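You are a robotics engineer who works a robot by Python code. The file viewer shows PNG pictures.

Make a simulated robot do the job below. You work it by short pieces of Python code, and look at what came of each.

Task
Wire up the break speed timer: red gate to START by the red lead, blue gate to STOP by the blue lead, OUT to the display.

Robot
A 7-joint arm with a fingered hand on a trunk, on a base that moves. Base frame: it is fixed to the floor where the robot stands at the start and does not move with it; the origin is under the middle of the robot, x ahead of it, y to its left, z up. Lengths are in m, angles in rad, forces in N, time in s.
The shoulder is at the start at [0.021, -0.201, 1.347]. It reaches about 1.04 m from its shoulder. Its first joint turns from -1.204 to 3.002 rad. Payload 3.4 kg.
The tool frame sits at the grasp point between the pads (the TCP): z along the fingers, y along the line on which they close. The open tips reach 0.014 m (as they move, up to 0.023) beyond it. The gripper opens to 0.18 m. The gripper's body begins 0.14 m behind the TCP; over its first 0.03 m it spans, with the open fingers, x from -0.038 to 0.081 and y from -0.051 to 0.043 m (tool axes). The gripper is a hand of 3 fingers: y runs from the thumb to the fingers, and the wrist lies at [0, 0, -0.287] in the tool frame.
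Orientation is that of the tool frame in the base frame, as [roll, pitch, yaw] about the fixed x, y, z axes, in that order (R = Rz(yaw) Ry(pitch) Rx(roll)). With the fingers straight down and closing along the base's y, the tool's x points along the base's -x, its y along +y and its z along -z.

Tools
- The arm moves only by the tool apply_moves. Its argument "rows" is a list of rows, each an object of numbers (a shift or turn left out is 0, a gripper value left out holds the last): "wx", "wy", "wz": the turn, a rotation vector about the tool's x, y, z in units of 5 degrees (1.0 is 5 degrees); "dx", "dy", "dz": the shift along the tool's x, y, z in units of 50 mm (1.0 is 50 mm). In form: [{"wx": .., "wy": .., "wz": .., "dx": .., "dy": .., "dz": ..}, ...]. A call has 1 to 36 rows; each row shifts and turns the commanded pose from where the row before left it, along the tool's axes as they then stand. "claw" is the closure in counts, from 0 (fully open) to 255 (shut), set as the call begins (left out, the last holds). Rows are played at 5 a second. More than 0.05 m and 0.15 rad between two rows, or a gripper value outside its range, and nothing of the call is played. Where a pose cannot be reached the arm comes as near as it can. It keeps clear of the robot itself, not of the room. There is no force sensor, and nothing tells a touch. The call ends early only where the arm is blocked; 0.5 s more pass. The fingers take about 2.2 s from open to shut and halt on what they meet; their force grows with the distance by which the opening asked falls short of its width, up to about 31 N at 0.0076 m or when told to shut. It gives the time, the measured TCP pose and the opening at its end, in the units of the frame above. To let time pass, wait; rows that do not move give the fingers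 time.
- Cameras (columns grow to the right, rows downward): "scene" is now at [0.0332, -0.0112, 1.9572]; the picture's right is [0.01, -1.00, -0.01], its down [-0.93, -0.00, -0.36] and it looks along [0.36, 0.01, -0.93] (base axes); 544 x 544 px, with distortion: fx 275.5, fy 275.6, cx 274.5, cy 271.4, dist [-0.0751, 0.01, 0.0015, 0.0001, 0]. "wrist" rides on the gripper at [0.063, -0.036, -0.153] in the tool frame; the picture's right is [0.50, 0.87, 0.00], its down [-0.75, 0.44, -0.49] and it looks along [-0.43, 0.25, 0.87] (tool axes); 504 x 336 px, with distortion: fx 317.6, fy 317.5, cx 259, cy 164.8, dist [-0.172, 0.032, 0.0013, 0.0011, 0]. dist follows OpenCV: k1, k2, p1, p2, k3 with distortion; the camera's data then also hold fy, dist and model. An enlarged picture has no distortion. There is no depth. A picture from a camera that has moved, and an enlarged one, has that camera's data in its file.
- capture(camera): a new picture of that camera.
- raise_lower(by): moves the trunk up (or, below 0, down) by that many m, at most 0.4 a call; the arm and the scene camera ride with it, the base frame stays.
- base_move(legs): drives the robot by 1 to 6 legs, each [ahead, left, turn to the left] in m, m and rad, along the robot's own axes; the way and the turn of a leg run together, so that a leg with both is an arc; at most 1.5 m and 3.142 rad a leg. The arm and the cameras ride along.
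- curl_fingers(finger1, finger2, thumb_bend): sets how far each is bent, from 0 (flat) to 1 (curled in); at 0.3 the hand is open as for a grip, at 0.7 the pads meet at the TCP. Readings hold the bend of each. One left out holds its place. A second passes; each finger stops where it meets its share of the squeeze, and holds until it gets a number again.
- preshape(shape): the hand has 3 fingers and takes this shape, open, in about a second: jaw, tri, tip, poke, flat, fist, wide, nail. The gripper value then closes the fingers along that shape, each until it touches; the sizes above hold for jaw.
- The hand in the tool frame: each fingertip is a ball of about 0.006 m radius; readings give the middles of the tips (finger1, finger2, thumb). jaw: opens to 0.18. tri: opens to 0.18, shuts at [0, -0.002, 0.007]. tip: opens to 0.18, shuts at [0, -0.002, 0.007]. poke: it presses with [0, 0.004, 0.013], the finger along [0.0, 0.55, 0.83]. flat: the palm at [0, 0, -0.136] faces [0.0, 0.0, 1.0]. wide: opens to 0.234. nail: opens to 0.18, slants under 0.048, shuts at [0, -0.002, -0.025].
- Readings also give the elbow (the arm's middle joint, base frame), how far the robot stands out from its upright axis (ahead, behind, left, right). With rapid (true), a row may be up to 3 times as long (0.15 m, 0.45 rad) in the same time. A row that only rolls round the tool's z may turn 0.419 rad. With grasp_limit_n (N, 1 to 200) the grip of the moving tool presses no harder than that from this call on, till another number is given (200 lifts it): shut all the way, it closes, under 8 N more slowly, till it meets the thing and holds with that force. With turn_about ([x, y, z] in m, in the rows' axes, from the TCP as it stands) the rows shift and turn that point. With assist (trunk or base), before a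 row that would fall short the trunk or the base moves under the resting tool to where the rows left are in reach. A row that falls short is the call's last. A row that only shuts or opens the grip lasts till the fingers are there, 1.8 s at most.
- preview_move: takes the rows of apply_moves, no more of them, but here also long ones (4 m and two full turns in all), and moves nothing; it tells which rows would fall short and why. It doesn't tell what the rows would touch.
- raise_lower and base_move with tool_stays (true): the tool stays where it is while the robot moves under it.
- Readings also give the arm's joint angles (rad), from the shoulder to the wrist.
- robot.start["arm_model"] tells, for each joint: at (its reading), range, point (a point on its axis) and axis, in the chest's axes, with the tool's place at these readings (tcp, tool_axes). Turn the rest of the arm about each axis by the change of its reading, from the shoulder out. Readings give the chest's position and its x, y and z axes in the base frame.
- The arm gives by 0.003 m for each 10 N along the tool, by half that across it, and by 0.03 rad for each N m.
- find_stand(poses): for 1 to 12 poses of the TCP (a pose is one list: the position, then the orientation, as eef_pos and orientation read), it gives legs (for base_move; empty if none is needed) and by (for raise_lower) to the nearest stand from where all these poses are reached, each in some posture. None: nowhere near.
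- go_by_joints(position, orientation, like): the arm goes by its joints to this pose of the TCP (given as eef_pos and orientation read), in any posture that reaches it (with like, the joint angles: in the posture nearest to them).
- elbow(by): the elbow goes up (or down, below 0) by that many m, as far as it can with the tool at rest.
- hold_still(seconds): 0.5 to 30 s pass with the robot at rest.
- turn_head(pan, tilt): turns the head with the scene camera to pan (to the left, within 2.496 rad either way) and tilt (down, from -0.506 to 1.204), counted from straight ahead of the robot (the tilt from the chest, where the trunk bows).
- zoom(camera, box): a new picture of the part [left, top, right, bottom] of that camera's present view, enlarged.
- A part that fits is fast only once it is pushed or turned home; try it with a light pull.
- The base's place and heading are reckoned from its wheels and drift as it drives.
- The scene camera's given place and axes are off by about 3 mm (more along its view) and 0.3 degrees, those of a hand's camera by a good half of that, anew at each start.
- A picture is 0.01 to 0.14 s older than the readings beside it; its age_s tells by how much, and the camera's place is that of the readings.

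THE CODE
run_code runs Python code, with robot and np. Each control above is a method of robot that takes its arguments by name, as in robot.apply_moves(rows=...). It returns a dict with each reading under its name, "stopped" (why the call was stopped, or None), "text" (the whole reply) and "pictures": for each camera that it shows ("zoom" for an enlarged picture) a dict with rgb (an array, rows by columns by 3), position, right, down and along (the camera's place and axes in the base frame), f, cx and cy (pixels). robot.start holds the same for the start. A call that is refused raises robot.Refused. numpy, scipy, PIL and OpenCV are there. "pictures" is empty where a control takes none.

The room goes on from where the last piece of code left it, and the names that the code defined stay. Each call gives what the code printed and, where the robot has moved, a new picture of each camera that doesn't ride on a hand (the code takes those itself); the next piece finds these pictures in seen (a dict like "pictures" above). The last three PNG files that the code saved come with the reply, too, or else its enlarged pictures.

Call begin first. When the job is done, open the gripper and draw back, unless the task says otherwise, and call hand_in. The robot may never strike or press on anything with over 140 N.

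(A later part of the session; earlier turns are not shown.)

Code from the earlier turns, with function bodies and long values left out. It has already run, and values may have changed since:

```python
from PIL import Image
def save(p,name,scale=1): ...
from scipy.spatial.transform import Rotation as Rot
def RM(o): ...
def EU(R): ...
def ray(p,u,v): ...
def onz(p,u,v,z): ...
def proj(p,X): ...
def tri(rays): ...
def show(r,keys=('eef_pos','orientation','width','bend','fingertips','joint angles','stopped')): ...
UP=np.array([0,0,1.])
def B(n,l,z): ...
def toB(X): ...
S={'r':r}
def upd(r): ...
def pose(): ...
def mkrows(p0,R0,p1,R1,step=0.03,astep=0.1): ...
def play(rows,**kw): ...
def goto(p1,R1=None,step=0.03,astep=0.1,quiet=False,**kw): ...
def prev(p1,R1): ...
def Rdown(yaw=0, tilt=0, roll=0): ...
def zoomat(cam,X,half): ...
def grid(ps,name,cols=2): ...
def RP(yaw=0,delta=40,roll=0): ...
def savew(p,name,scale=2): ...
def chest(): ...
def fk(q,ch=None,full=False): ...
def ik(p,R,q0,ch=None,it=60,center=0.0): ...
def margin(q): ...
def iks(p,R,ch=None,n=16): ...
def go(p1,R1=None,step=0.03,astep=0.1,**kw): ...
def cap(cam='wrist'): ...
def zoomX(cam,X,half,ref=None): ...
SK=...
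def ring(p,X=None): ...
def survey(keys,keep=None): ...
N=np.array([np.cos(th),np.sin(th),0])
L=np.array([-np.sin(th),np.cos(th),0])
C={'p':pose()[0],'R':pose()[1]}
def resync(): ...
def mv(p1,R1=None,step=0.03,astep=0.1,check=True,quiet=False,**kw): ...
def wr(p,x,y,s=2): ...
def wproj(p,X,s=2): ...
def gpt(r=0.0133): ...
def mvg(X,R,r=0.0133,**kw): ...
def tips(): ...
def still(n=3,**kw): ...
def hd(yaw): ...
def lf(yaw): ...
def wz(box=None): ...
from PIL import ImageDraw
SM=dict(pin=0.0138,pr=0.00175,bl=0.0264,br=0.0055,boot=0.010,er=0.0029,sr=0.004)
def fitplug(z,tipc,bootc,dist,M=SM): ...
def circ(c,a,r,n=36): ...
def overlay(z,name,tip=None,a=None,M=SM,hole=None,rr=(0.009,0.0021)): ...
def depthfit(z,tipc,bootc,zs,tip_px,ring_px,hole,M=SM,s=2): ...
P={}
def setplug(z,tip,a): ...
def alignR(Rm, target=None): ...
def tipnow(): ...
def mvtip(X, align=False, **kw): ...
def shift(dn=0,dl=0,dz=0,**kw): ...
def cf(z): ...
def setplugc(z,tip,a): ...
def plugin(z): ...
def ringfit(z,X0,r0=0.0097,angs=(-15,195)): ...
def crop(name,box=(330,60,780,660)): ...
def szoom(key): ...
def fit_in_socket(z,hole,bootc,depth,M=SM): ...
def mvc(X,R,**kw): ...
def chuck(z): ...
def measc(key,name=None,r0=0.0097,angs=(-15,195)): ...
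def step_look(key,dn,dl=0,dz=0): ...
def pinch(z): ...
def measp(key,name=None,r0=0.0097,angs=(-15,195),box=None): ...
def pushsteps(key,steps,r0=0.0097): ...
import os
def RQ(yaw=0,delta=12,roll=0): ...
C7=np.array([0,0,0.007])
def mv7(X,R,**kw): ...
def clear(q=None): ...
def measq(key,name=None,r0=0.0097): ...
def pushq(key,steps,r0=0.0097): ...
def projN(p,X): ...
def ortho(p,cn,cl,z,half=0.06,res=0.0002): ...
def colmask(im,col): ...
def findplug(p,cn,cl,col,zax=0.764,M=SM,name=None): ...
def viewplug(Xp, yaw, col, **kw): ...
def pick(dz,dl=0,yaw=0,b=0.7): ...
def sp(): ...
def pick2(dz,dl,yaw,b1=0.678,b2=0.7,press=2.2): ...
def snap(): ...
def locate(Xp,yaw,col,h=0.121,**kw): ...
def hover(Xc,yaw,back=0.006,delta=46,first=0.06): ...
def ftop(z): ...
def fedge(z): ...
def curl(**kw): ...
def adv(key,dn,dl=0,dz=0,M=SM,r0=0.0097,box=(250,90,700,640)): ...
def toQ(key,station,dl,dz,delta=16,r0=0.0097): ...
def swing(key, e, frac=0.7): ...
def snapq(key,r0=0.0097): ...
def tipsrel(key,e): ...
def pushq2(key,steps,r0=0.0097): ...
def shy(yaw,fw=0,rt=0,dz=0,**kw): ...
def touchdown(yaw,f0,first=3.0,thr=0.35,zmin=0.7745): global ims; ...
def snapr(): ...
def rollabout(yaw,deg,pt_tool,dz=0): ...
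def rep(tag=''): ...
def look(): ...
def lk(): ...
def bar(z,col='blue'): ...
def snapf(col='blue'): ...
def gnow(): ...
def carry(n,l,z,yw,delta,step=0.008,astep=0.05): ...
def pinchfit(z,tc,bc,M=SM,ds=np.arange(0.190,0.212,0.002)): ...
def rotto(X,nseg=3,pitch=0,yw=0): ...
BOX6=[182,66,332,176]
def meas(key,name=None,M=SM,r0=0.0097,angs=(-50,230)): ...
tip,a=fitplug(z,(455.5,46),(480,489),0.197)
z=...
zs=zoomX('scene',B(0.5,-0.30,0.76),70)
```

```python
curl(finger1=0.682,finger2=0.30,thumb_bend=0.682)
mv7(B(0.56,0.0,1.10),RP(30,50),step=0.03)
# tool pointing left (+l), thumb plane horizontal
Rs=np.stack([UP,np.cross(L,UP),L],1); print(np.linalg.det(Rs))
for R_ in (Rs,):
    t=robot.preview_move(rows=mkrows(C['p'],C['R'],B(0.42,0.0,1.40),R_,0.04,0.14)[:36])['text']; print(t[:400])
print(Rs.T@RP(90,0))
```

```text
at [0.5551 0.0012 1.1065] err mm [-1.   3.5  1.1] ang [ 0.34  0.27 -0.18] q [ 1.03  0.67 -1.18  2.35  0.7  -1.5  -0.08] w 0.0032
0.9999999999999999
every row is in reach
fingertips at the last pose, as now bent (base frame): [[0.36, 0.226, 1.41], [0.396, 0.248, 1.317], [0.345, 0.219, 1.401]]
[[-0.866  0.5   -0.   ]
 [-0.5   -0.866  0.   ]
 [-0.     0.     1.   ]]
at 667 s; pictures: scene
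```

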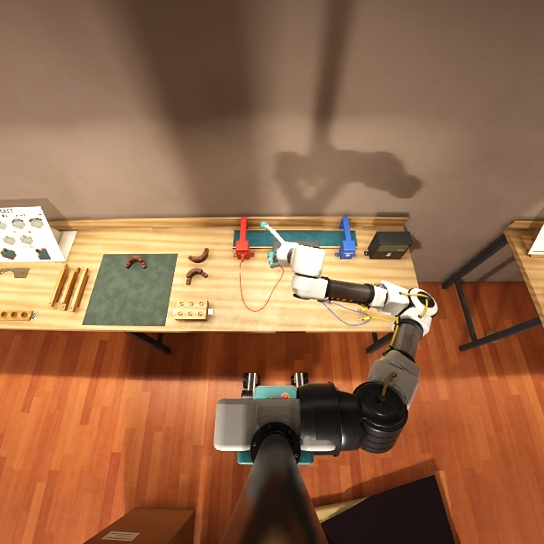

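```python
cam=np.array(seen['scene']['position']); X=B(0.40,-0.02,1.36); v=cam-X; v-=L*(v@L); v/=np.linalg.norm(v)
Rs=np.stack([-v,np.cross(L,-v),L],1)
mv7(B(0.48,-0.02,1.22),RP(60,25),step=0.03)
mv7(X,Rs,step=0.03)
zs=zoomX('scene',X-L*0.03,40); save(zs,'a.png',2)
p,R=pose(); t=np.array(S['r']['fingertips']); print([ (np.array(proj(zs,p+R@x))*2).round() for x in t], zs['f']*2/np.linalg.norm(cam-X)/1000)
```

```text
at [ 0.4756 -0.0227  1.2251] err mm [-1.2  2.8  2.1] ang [-0.01  0.2  -0.34] q [ 2.15  1.21 -2.41  2.52  0.46 -0.22  0.01] w 0.0032
at [ 0.3994 -0.0262  1.3617] err mm [-0.6  0.8  1.7] ang [ 0.4   0.19 -0.3 ] q [ 1.73  1.33 -1.88  2.25  0.13  0.65 -0.79] w 0.0032
[array([380., 569.]), array([387., 828.]), array([373., 485.])] 5.30570056721603
at 674 s; pictures: scene, a.png
```

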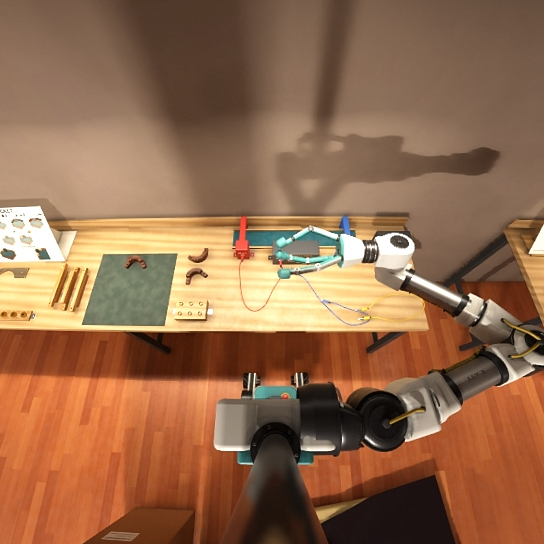

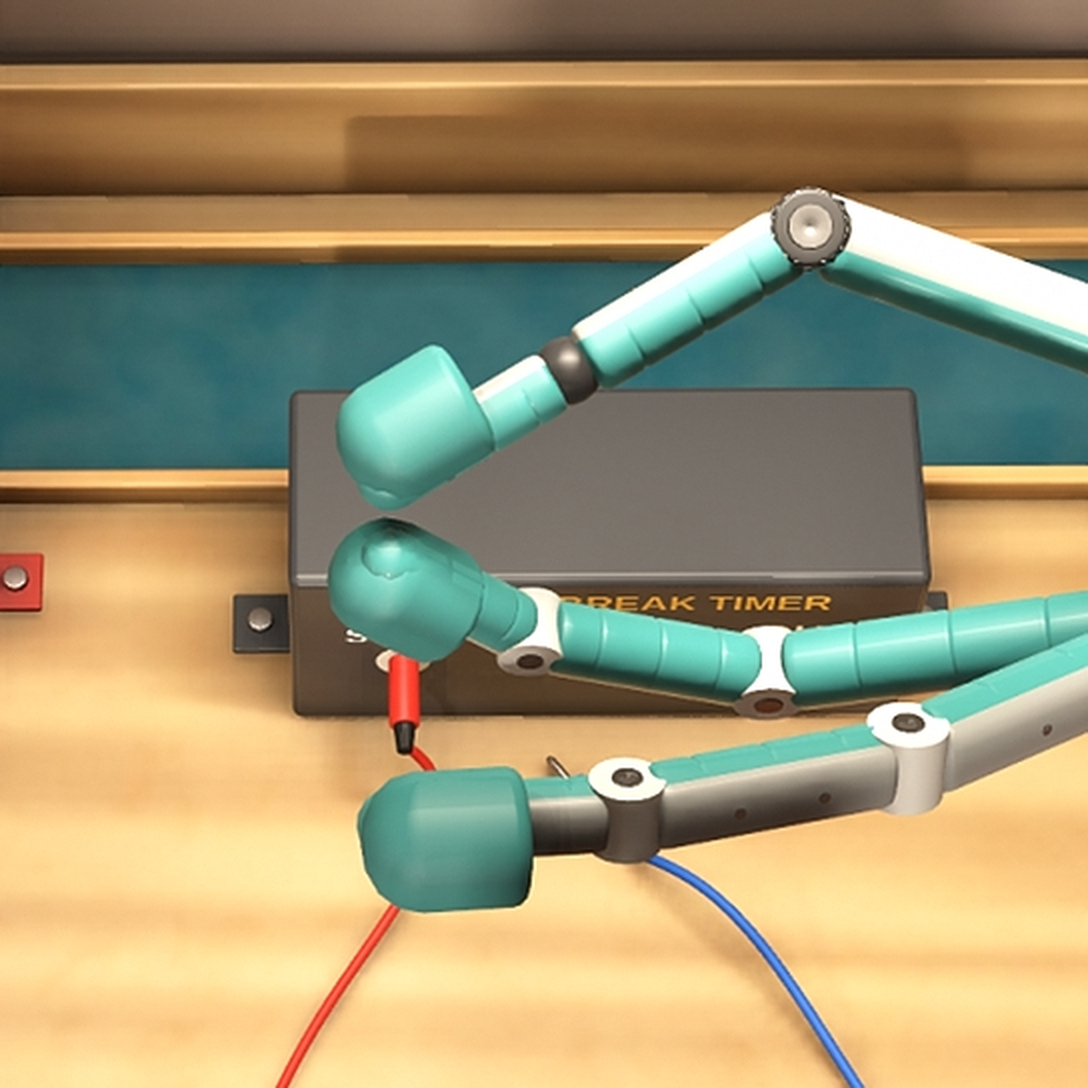

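```python
curl(finger1=0.55,thumb_bend=0.55); ims=[];ims2=[]
for b in (0.80,0.90,1.0):
    curl(finger2=b); upd(robot.hold_still(seconds=1.0)); rep(str(b))
    ims.append(np.asarray(cap()['rgb'])[::-1,::-1]); ims2.append(np.asarray(zoomX('scene',X-L*0.06,50)['rgb']))
grid(ims+ims2,'a.png',3)
zs=zoomX('scene',B(0.52,-0.36,0.76),75); save(zs,'b.png',2)
```

```text
0.8 fingers [0.55, 0.8, 0.55] [[0.0338, 0.02, 0.0078], [0.018, -0.0099, -0.014], [0.0001, -0.0395, 0.0071]] sp 68.4 w 0.0533
0.9 fingers [0.55, 0.9, 0.55] [[0.0338, 0.02, 0.0078], [0.0328, -0.0187, -0.0404], [0.0001, -0.0395, 0.0071]] sp 68.4 w 0.0533
1.0 fingers [0.55, 1.0, 0.55] [[0.0338, 0.02, 0.0078], [0.0389, -0.022, -0.0705], [0.0001, -0.0395, 0.0071]] sp 68.4 w 0.0533
at 682 s; pictures: scene, a.png, b.png
```

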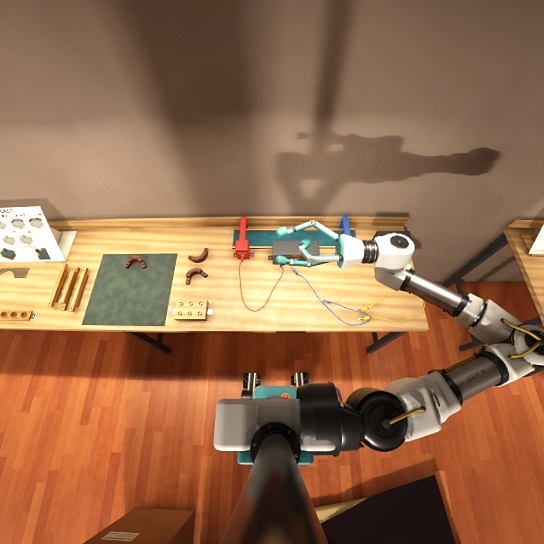

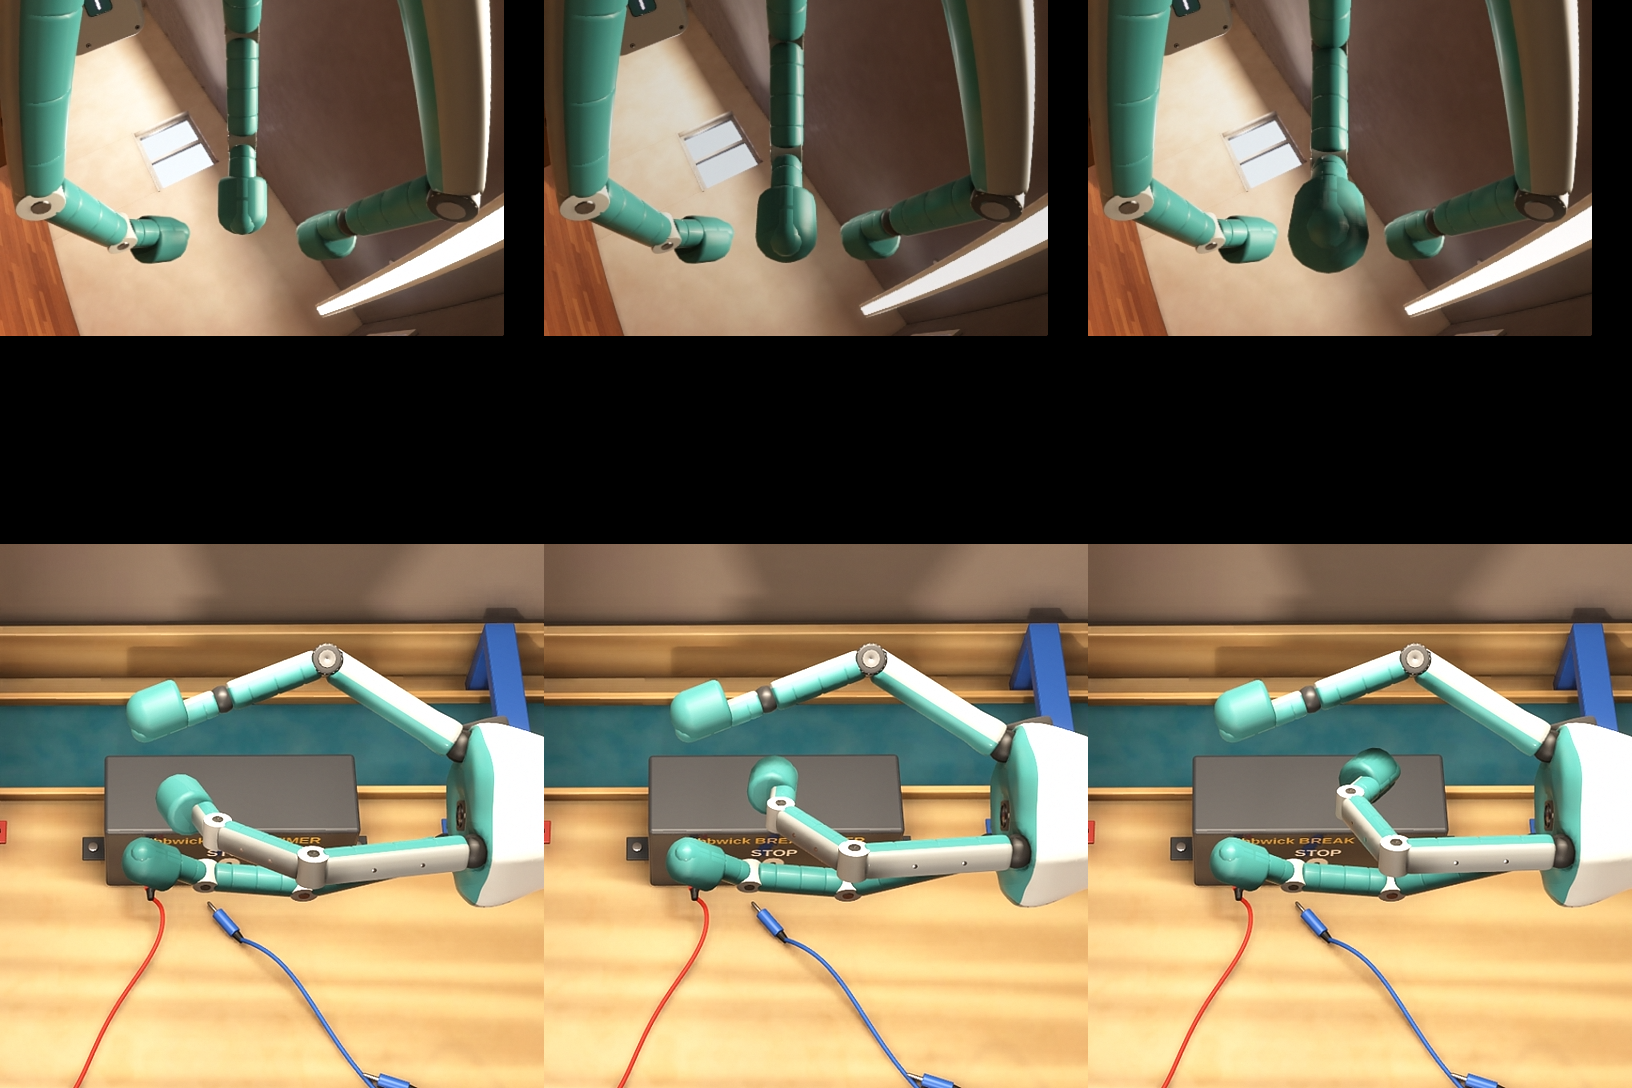

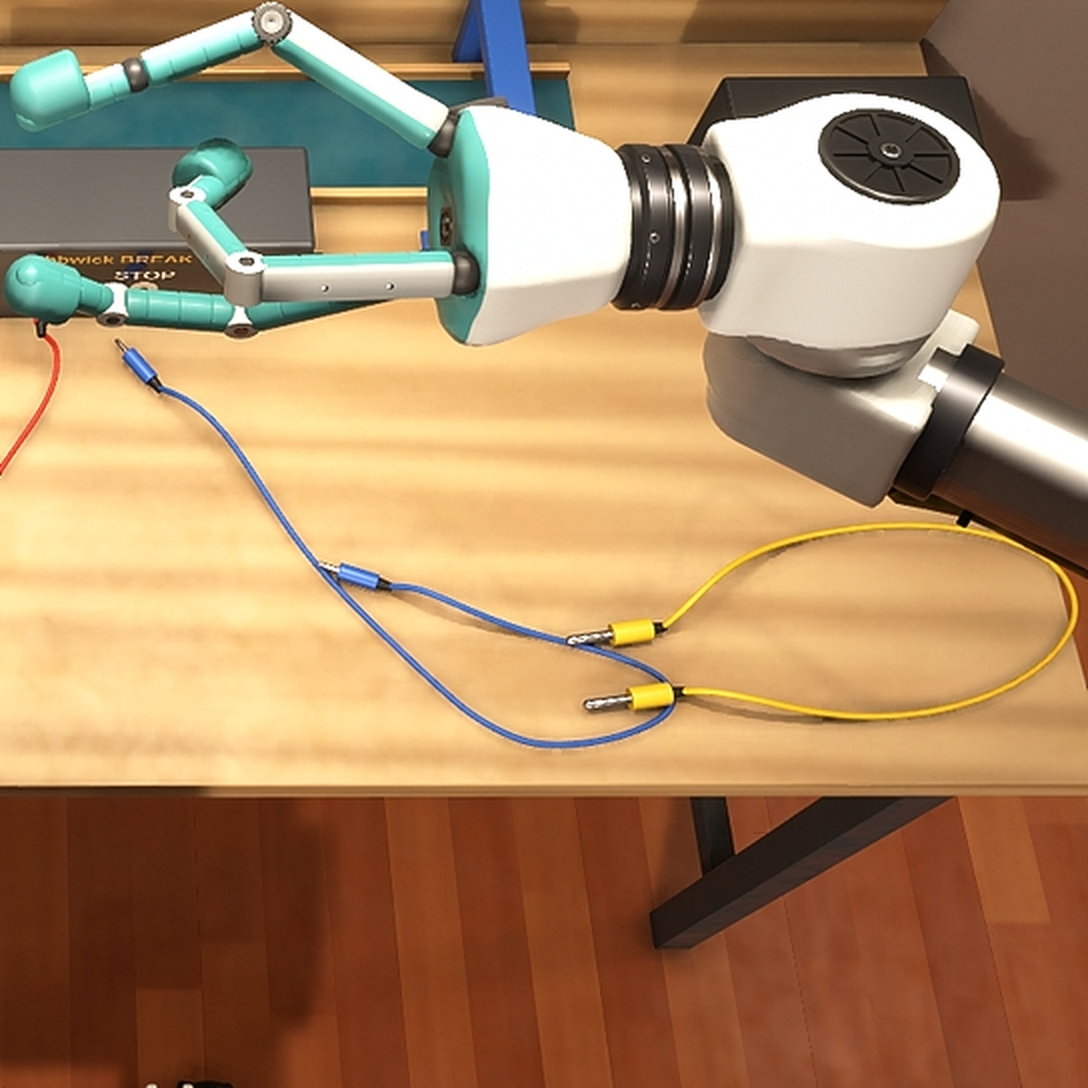

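```python
curl(finger2=0.52,finger1=0.52); upd(robot.hold_still(seconds=1.0)); rep()
ims=[];ims2=[]
for b in (0.85,0.93,1.0):
    curl(thumb_bend=b); upd(robot.hold_still(seconds=1.0)); rep(str(b))
    ims.append(np.asarray(cap()['rgb'])[::-1,::-1]); ims2.append(np.asarray(zoomX('scene',X-L*0.06,50)['rgb']))
curl(finger1=0.662,finger2=0.662); rep()
ims.append(np.asarray(cap()['rgb'])[::-1,::-1]); ims2.append(np.asarray(zoomX('scene',X-L*0.06,50)['rgb']))
grid(ims,'a.png',2); grid(ims2,'b.png',2)
```

```text
fingers [0.52, 0.55, 0.55] [[0.0401, 0.023, 0.0077], [-0.0348, 0.0202, 0.005], [0.0001, -0.0395, 0.0071]] sp 74.2 w 0.0596
0.85 fingers [0.52, 0.52, 0.85] [[0.0401, 0.023, 0.0077], [-0.0398, 0.0234, 0.0072], [-0.0004, 0.0283, -0.0107]] sp 44.8 w 0.0294
0.93 fingers [0.52, 0.52, 0.93] [[0.0401, 0.023, 0.0077], [-0.0398, 0.0234, 0.0072], [0.0, 0.0412, -0.0251]] sp 54.9 w 0.0396
1.0 fingers [0.52, 0.52, 1.0] [[0.0401, 0.023, 0.0077], [-0.0398, 0.0234, 0.0072], [-0.0002, 0.0536, -0.0379]] sp 68.1 w 0.0519
 fingers [0.66, 0.66, 1.0] [[0.0139, 0.0078, 0.0068], [-0.0129, 0.0078, 0.0082], [-0.0002, 0.0536, -0.0379]] sp 65.5 w 0.0502
at 691 s; pictures: scene, a.png, b.png
```

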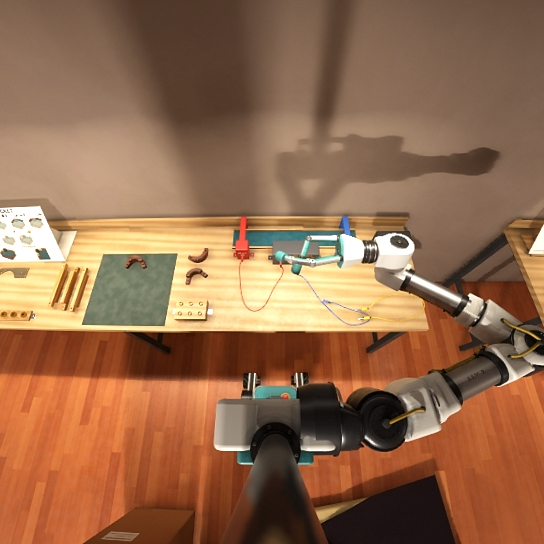

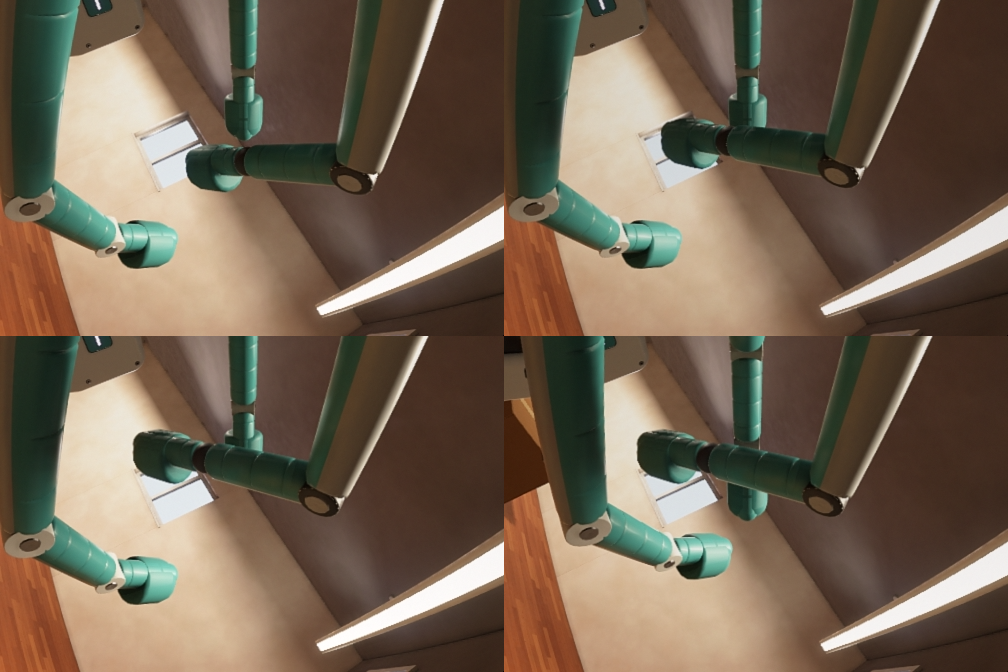

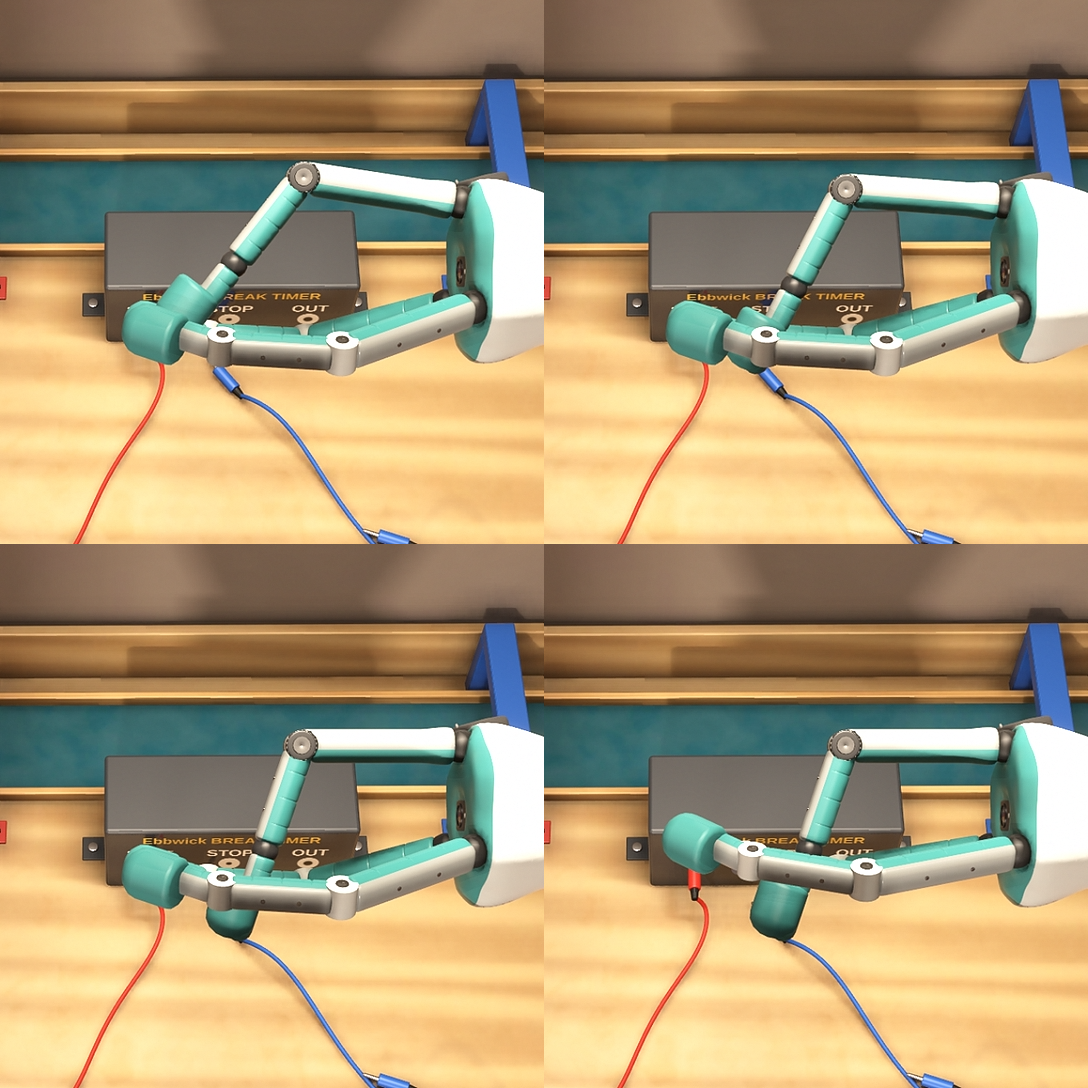

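```python
def RT(yaw=0,delta=45,roll=0): return Rdown(yaw,90-delta,roll)@Rot.from_euler('z',90,degrees=True).as_matrix()
print(toB(RT(0,45)[:,0]),toB(RT(0,45)[:,1]),toB(RT(0,45)[:,2]))
mv7(B(0.48,-0.02,1.22),RP(60,25),step=0.03)
mv7(B(0.56,0.0,1.10),RP(30,50),step=0.03); print(clear())
```

```text
[-0.  1. -0.] [0.7071 0.     0.7071] [ 0.7071  0.     -0.7071]
at [ 0.4753 -0.0216  1.2228] err mm [-1.5  3.9 -0.2] ang [0.32 0.12 0.07] q [ 2.24  1.15 -2.58  2.38 -0.26 -0.06  0.71] w 0.0503
at [0.5538 0.0007 1.1066] err mm [-2.3  3.   1.2] ang [0.53 0.24 0.07] q [ 1.96  0.68 -2.24  2.35  0.67 -0.87  0.51] w 0.0503
{'block': array([ 0.349, -0.109,  1.285]), 'ax6': array([0.67, 0.37, 0.64]), 'wrist': array([ 0.394, -0.084,  1.327]), 'fore': array([ 0.353, -0.32 ,  1.402]), 'elbow': array([ 0.323, -0.419,  1.459])}
at 697 s; pictures: scene
```

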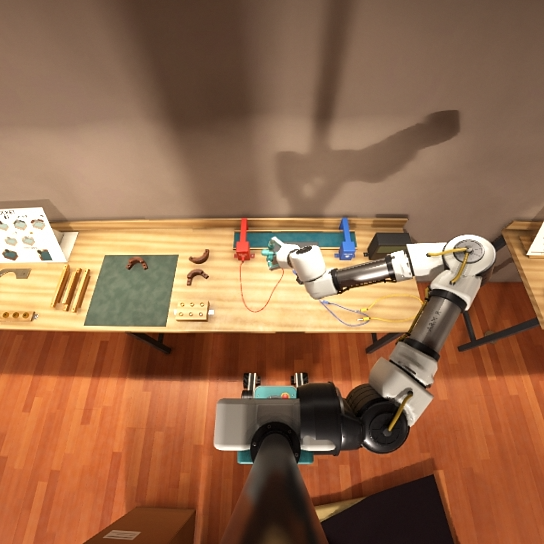

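```python
curl(finger1=0.652,finger2=0.652); rep()
mv7(B(0.60,-0.07,0.98),RP(33,70),step=0.03)
Xc,yaw=locate(B(0.635,-0.11,0.764),33,'blue',h=0.13); print(toB(Xc),yaw,clear())
```

```text
fingers [0.65, 0.65, 1.0] [[0.0149, 0.0092, 0.0074], [-0.0152, 0.0093, 0.0083], [-0.0002, 0.0536, -0.0379]] sp 65.2 w 0.0502
at [ 0.5982 -0.0658  0.9849] err mm [ 0.2  5.5 -1.7] ang [ 0.31 -0.01  0.16] q [ 1.83  0.62 -2.2   2.01  1.24 -0.82 -0.1 ] w 0.0502
at [ 0.6627 -0.0862  0.8999] err mm [-1.2  5.1 -1.1] ang [0.6  0.35 0.41] q [ 1.64  0.36 -2.13  1.43  1.69 -0.97 -0.6 ] w 0.0502
centre [ 0.6409 -0.0975] yaw 37.5 len 0.0271 wid 0.0106
[ 0.6409 -0.0975  0.764 ] 37.48894547902596 {'block': array([ 0.586, -0.062,  1.185]), 'ax6': array([ 0.86, -0.52,  0.03]), 'wrist': array([ 0.642, -0.096,  1.187]), 'fore': array([ 0.474, -0.239,  1.305]), 'elbow': array([ 0.393, -0.308,  1.357])}
at 701 s; pictures: scene, b.png, a.png
```

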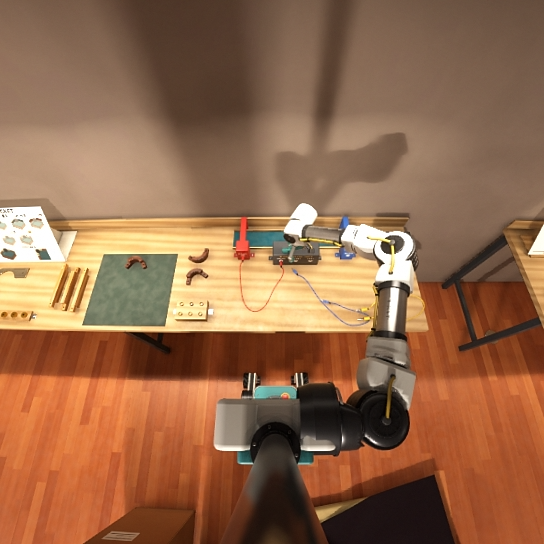

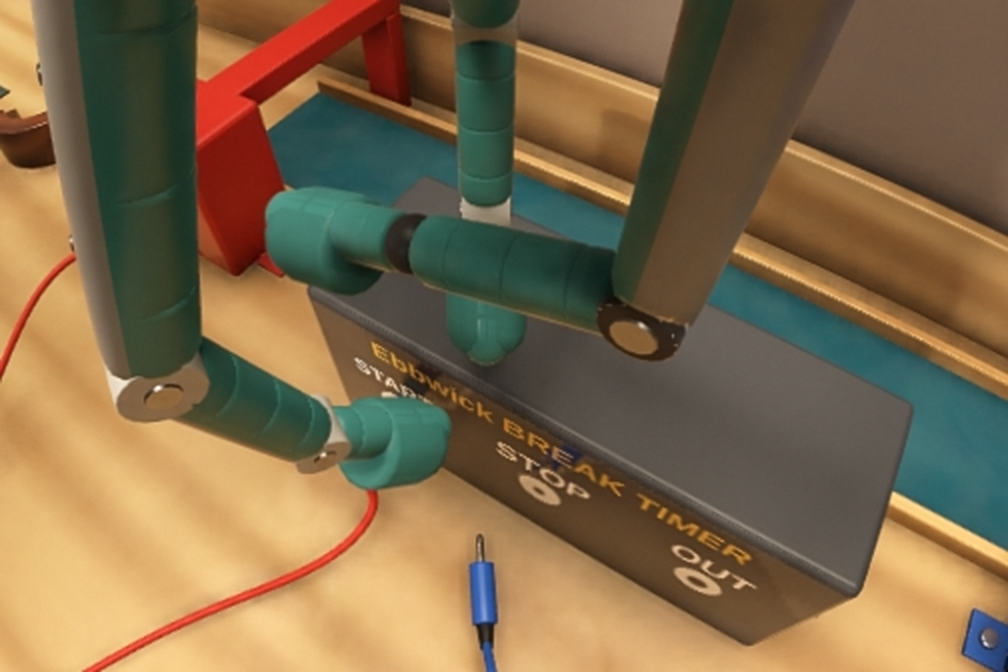

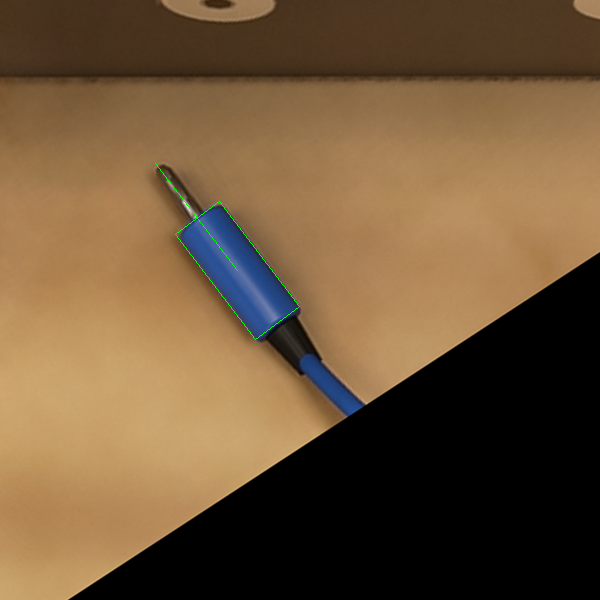

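```python
GT=np.array([0,0.0066,0.007])
def mvt(X,R,**kw): return mv(np.array(X)-R@GT,R,**kw)
def gT(z): return chuck(z)+z['pose'][1]@(GT-C7)
BOXT=[190,60,350,200]
def hoverT(Xc,yaw,back=0.004,delta=45,zg=0.7655):
    G=Xc-hd(yaw)*back; G[2]=zg; R=RT(yaw,delta)
    mvt(G+UP*0.125-hd(yaw)*0.02,R,step=0.02)
    mvt(G+UP*0.06-N*0.01,R,step=0.02); 
    b=pose()[0]-C['p']
    mvt(G+UP*0.018-b,R,step=0.012)
    upd(robot.hold_still(seconds=0.5))
    z=wz(BOXT); savew(z,'a.png'); print(tips(),toB(gT(z)))
    return G,R,z
G,R,z=hoverT(Xc,yaw); print(clear())
X2,y2=findplug(z,*toB(Xc)[:2],'blue',name='b.png')
```

```text
at [ 0.6133 -0.1133  0.8907] err mm [-1.   4.7 -0.1] ang [ 0.28 -0.09  0.2 ] q [ 1.04  0.96 -1.74  1.93  0.34 -0.52  0.95] w 0.0502
at [ 0.6185 -0.0991  0.826 ] err mm [-1.6  6.7  0.2] ang [ 0.28 -0.09  0.31] q [ 0.9   0.86 -1.67  1.76  0.24 -0.45  0.98] w 0.0502
at [ 0.63   -0.107   0.7848] err mm [-1.8  5.6  1.2] ang [ 0.33 -0.05  0.31] q [ 0.84  0.8  -1.66  1.6   0.18 -0.35  1.  ] w 0.0502
[[ 0.6288 -0.0863  0.7858]
 [ 0.649  -0.1113  0.7851]
 [ 0.6387 -0.1006  0.8491]] [ 0.6367 -0.102   0.7851]
{'block': array([ 0.413, -0.222,  0.95 ]), 'ax6': array([ 0.8 , -0.06,  0.6 ]), 'wrist': array([ 0.466, -0.226,  0.989]), 'fore': array([ 0.303, -0.394,  1.079]), 'elbow': array([ 0.234, -0.453,  1.155])}
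centre [ 0.651  -0.0938] yaw 32.3 len 0.0322 wid 0.0134
at 708 s; pictures: scene, a.png, b.png
```

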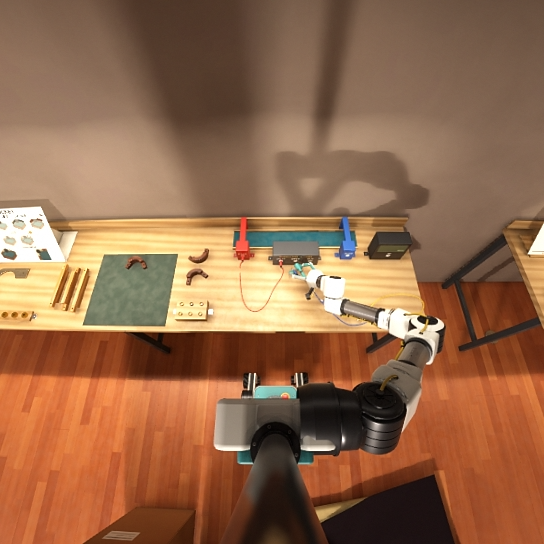

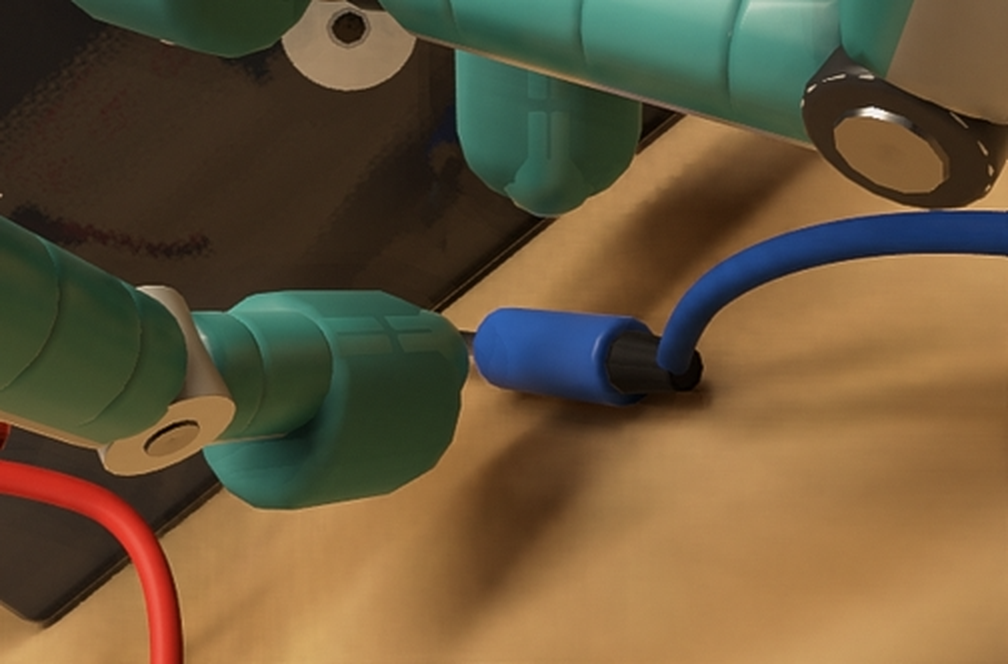

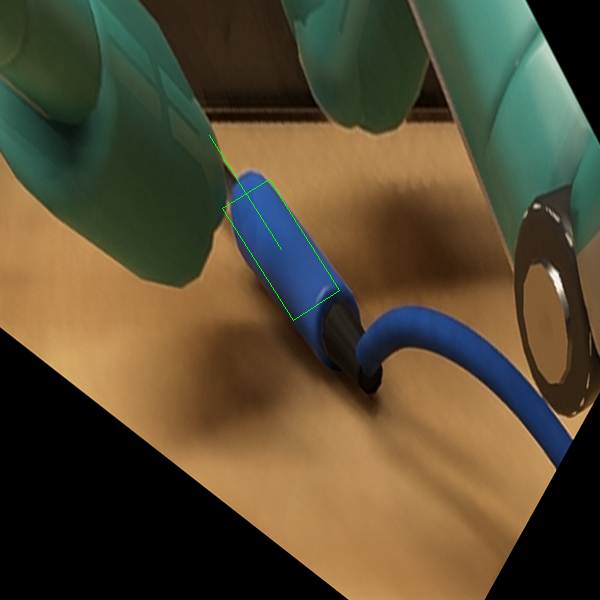

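```python
def ovT(z,name,Xc,yaw,M=SM):
    a=hd(yaw); overlay(z,name,Xc+a*(M['bl']/2+M['pin']),a,M)
    im=Image.open(name); d=ImageDraw.Draw(im); p,R=z['pose']
    for t in S['r']['fingertips'][:2]:
        u,v=wproj(z,chuck(z)+R@(np.array(t)-C7)); r=0.006*z['f']*2/0.178; d.ellipse([u-r,v-r,u+r,v+r],outline=(255,255,0))
    im.save(name)
ovT(z,'a.png',Xc,yaw)
zs=zoomX('scene',Xc,22); save(zs,'b.png',2)
```

```text
at 708 s; pictures: a.png, b.png
```

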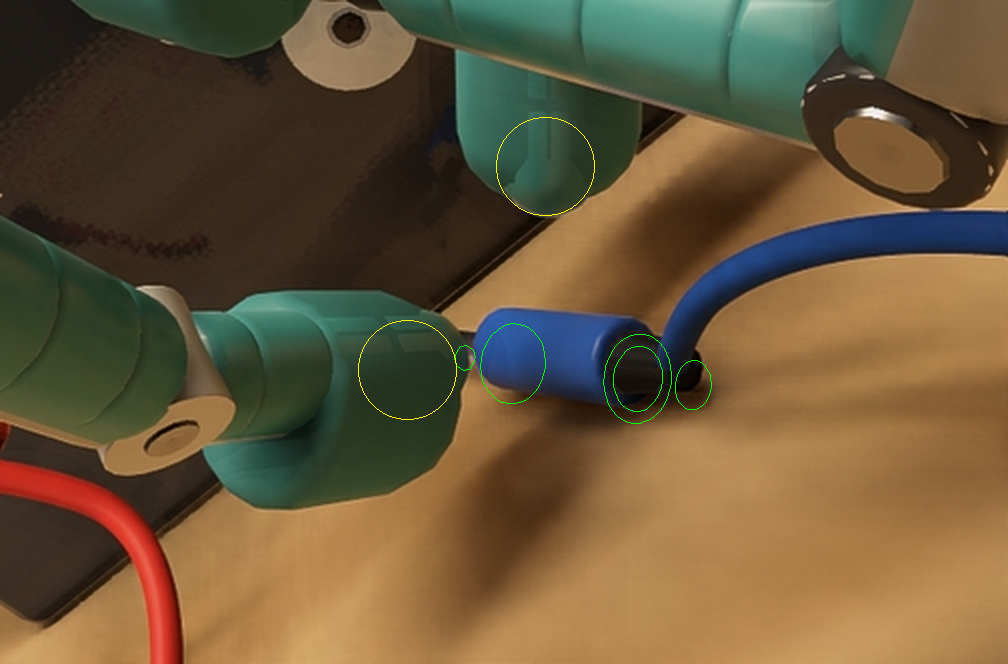

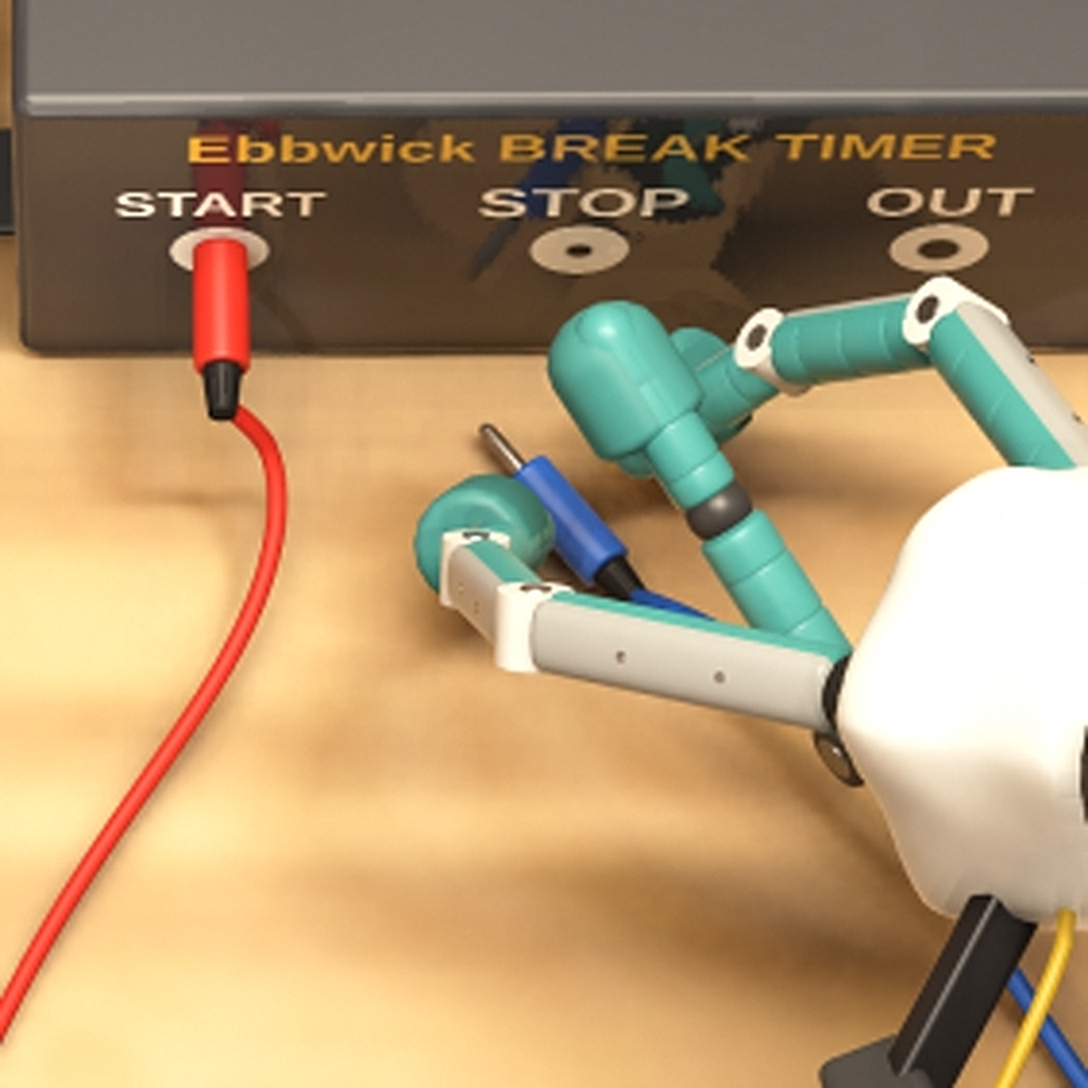

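```python
BOXT=[200,90,330,200]
def snapT(box=(150,60,850,620),M=SM):
    z=wz(BOXT); savew(z,'t.png'); ims.append(crop('t.png',box)); os.remove('t.png'); t=S['r']['fingertips']
    print('  cmd z',round(C['p'][2],4),'g',toB(gT(z)).round(4),t[0],t[1],'sp',round(np.linalg.norm(np.subtract(t[0],t[1]))*1000,1),S['r']['bend']); return z
still(1,grasp_limit_n=6)
ims=[]; shy(yaw,1.5,1.0,-6,quiet=True); snapT(); shy(yaw,0,0,-5,quiet=True); snapT(); shy(yaw,0,0,-4,quiet=True); z=snapT()
grid(ims,'a.png',3); ovT(z,'b.png',Xc,yaw); zs=zoomX('scene',Xc,22); save(zs,'c.png',2)
```

```text
cmd z 0.7776 g [ 0.6385 -0.1011  0.7769] [0.017, 0.0093, 0.0074] [-0.0152, 0.0093, 0.0083] sp 32.2 [0.65, 0.65, 1.0]
  cmd z 0.7726 g [ 0.6408 -0.1023  0.7732] [0.017, 0.0093, 0.0074] [-0.0152, 0.0093, 0.0083] sp 32.2 [0.65, 0.65, 1.0]
  cmd z 0.7686 g [ 0.6409 -0.101   0.7683] [0.017, 0.0093, 0.0074] [-0.0152, 0.0093, 0.0083] sp 32.2 [0.65, 0.65, 1.0]
at 710 s; pictures: scene, b.png, c.png
```

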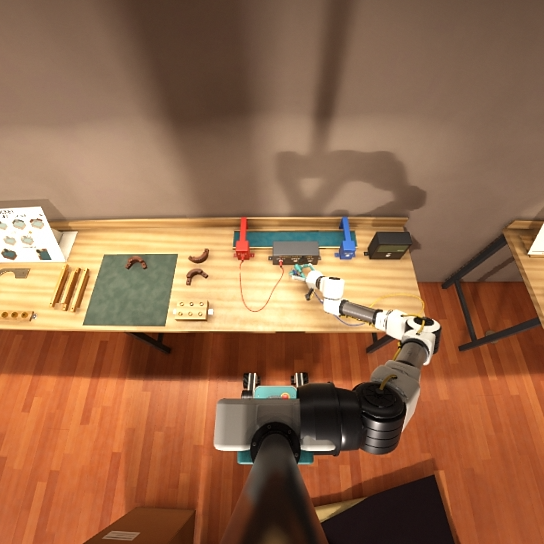

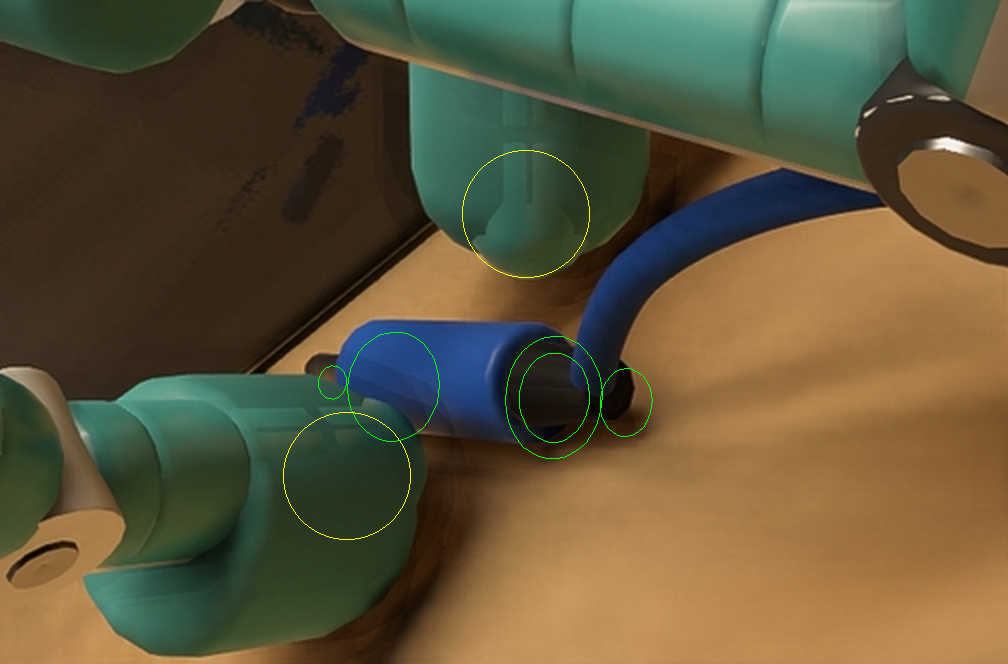

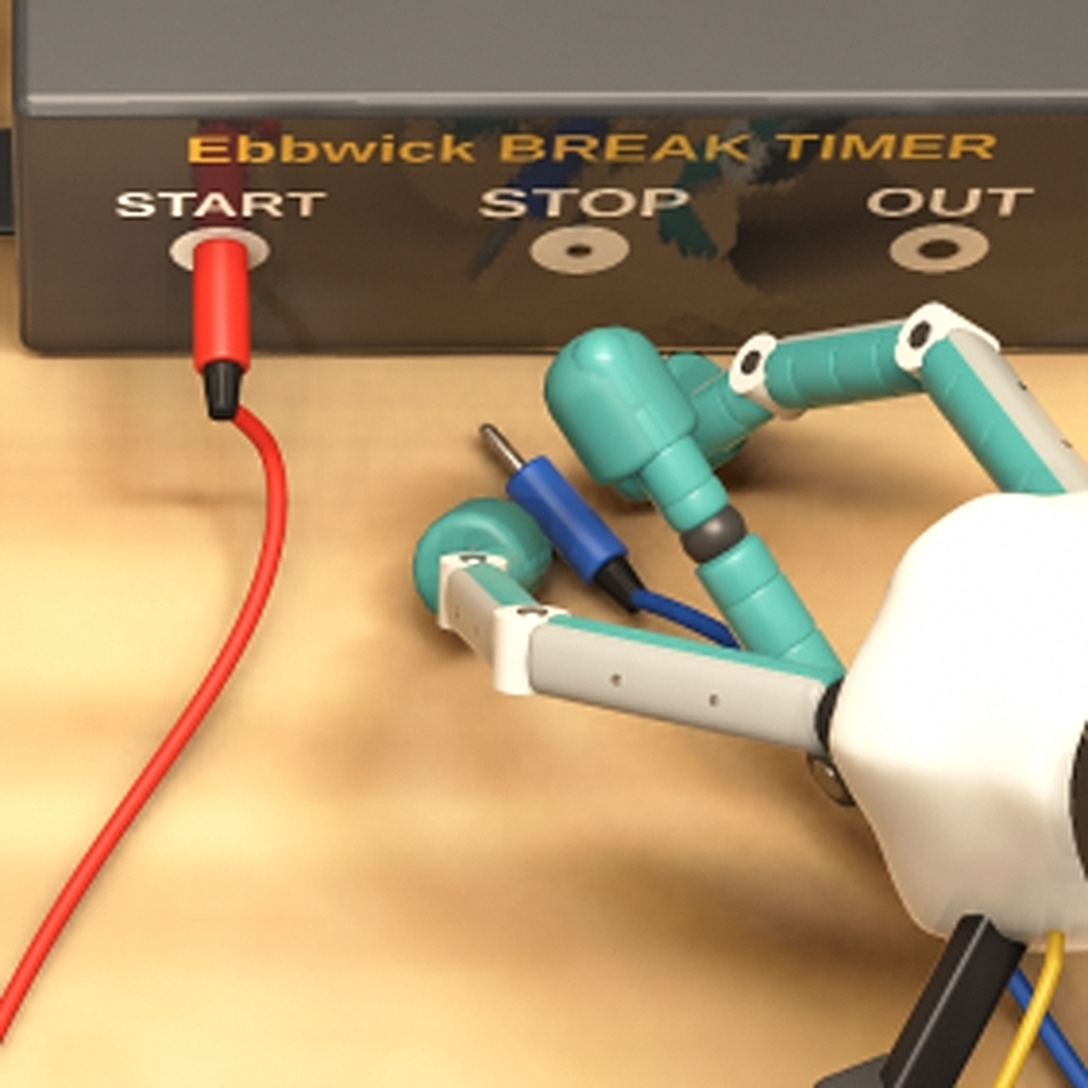

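```python
def edgesT(z,col='blue'):
    im=np.asarray(z['rgb'])[::-1,::-1].astype(np.float32); t=np.clip((im[...,1]-im[...,0]+5)/25,0,1)*np.clip((im[...,1]-im[...,2]+20)/15,0,1)
    s=z['f']*2/0.178/1000/2  # px per mm
    f1y=(230-t[150:230,85:125].sum(0).mean())/s; f1x=(150+t[235:255,150:240].sum(1).mean())/s
    f2y=(100+t[100:155,255:272].sum(0).mean())/s; f2x=(240-t[60:90,180:240].sum(1).mean())/s
    m=colmask(np.asarray(z['rgb'])[::-1,::-1].copy(),col); 
    by=np.median([np.nonzero(m[135:230,c])[0].min()+135 for c in range(205,235) if m[135:230,c].any()])/s
    return np.array([f1x,f1y,f2x,f2y,by])
e0=edgesT(z); ims=[]
for i in range(7):
    shy(yaw,0,0,-0.7,quiet=True); z=snapT(); d=edgesT(z)-e0; print(d.round(2))
    if np.abs(d[:4]).max()>0.25 or C['p'][2]<0.7635: break
grid(ims[-3:],'a.png',min(3,len(ims)))
```

```text
cmd z 0.7679 g [ 0.6409 -0.1009  0.7683] [0.017, 0.0093, 0.0074] [-0.0152, 0.0093, 0.0083] sp 32.2 [0.65, 0.65, 1.0]
[ 0.29 -0.03 -0.01  0.07 -0.19]
at 711 s; pictures: scene, a.png
```

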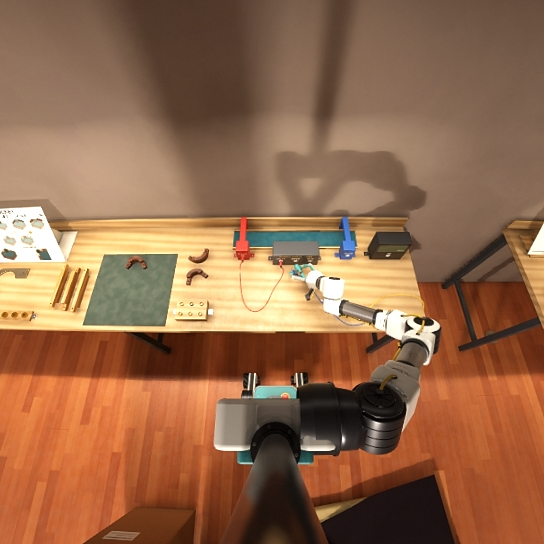

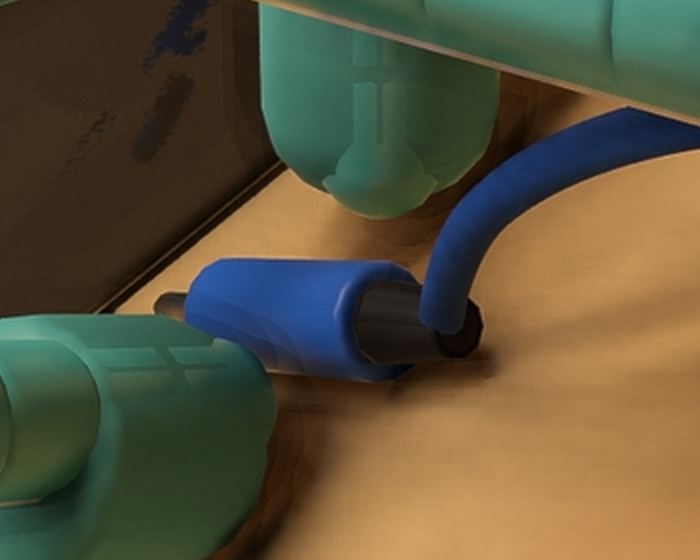

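```python
ims=[]
for i in range(6):
    shy(yaw,0,0,-0.7,quiet=True); z=snapT(); d=edgesT(z)-e0; print(d.round(2))
    if np.abs(d[[1,2,3]]).max()>0.25 or C['p'][2]<0.7640: break
grid(ims[-3:],'a.png',min(3,len(ims)))
```

```text
cmd z 0.7672 g [ 0.64   -0.1003  0.768 ] [0.017, 0.0093, 0.0074] [-0.0152, 0.0093, 0.0083] sp 32.2 [0.65, 0.65, 1.0]
[ 0.2  -0.04  0.    0.12 -1.32]
  cmd z 0.7665 g [ 0.64   -0.1003  0.768 ] [0.017, 0.0093, 0.0074] [-0.0152, 0.0093, 0.0083] sp 32.2 [0.65, 0.65, 1.0]
[ 0.11 -0.03 -0.04  0.13 -1.32]
  cmd z 0.7658 g [ 0.6396 -0.1015  0.7684] [0.015, 0.0094, 0.0068] [-0.0145, 0.0089, 0.0075] sp 29.5 [0.65, 0.65, 1.0]
[-0.36 -0.08 -0.38 -0.28 -1.7 ]
at 712 s; pictures: scene
```

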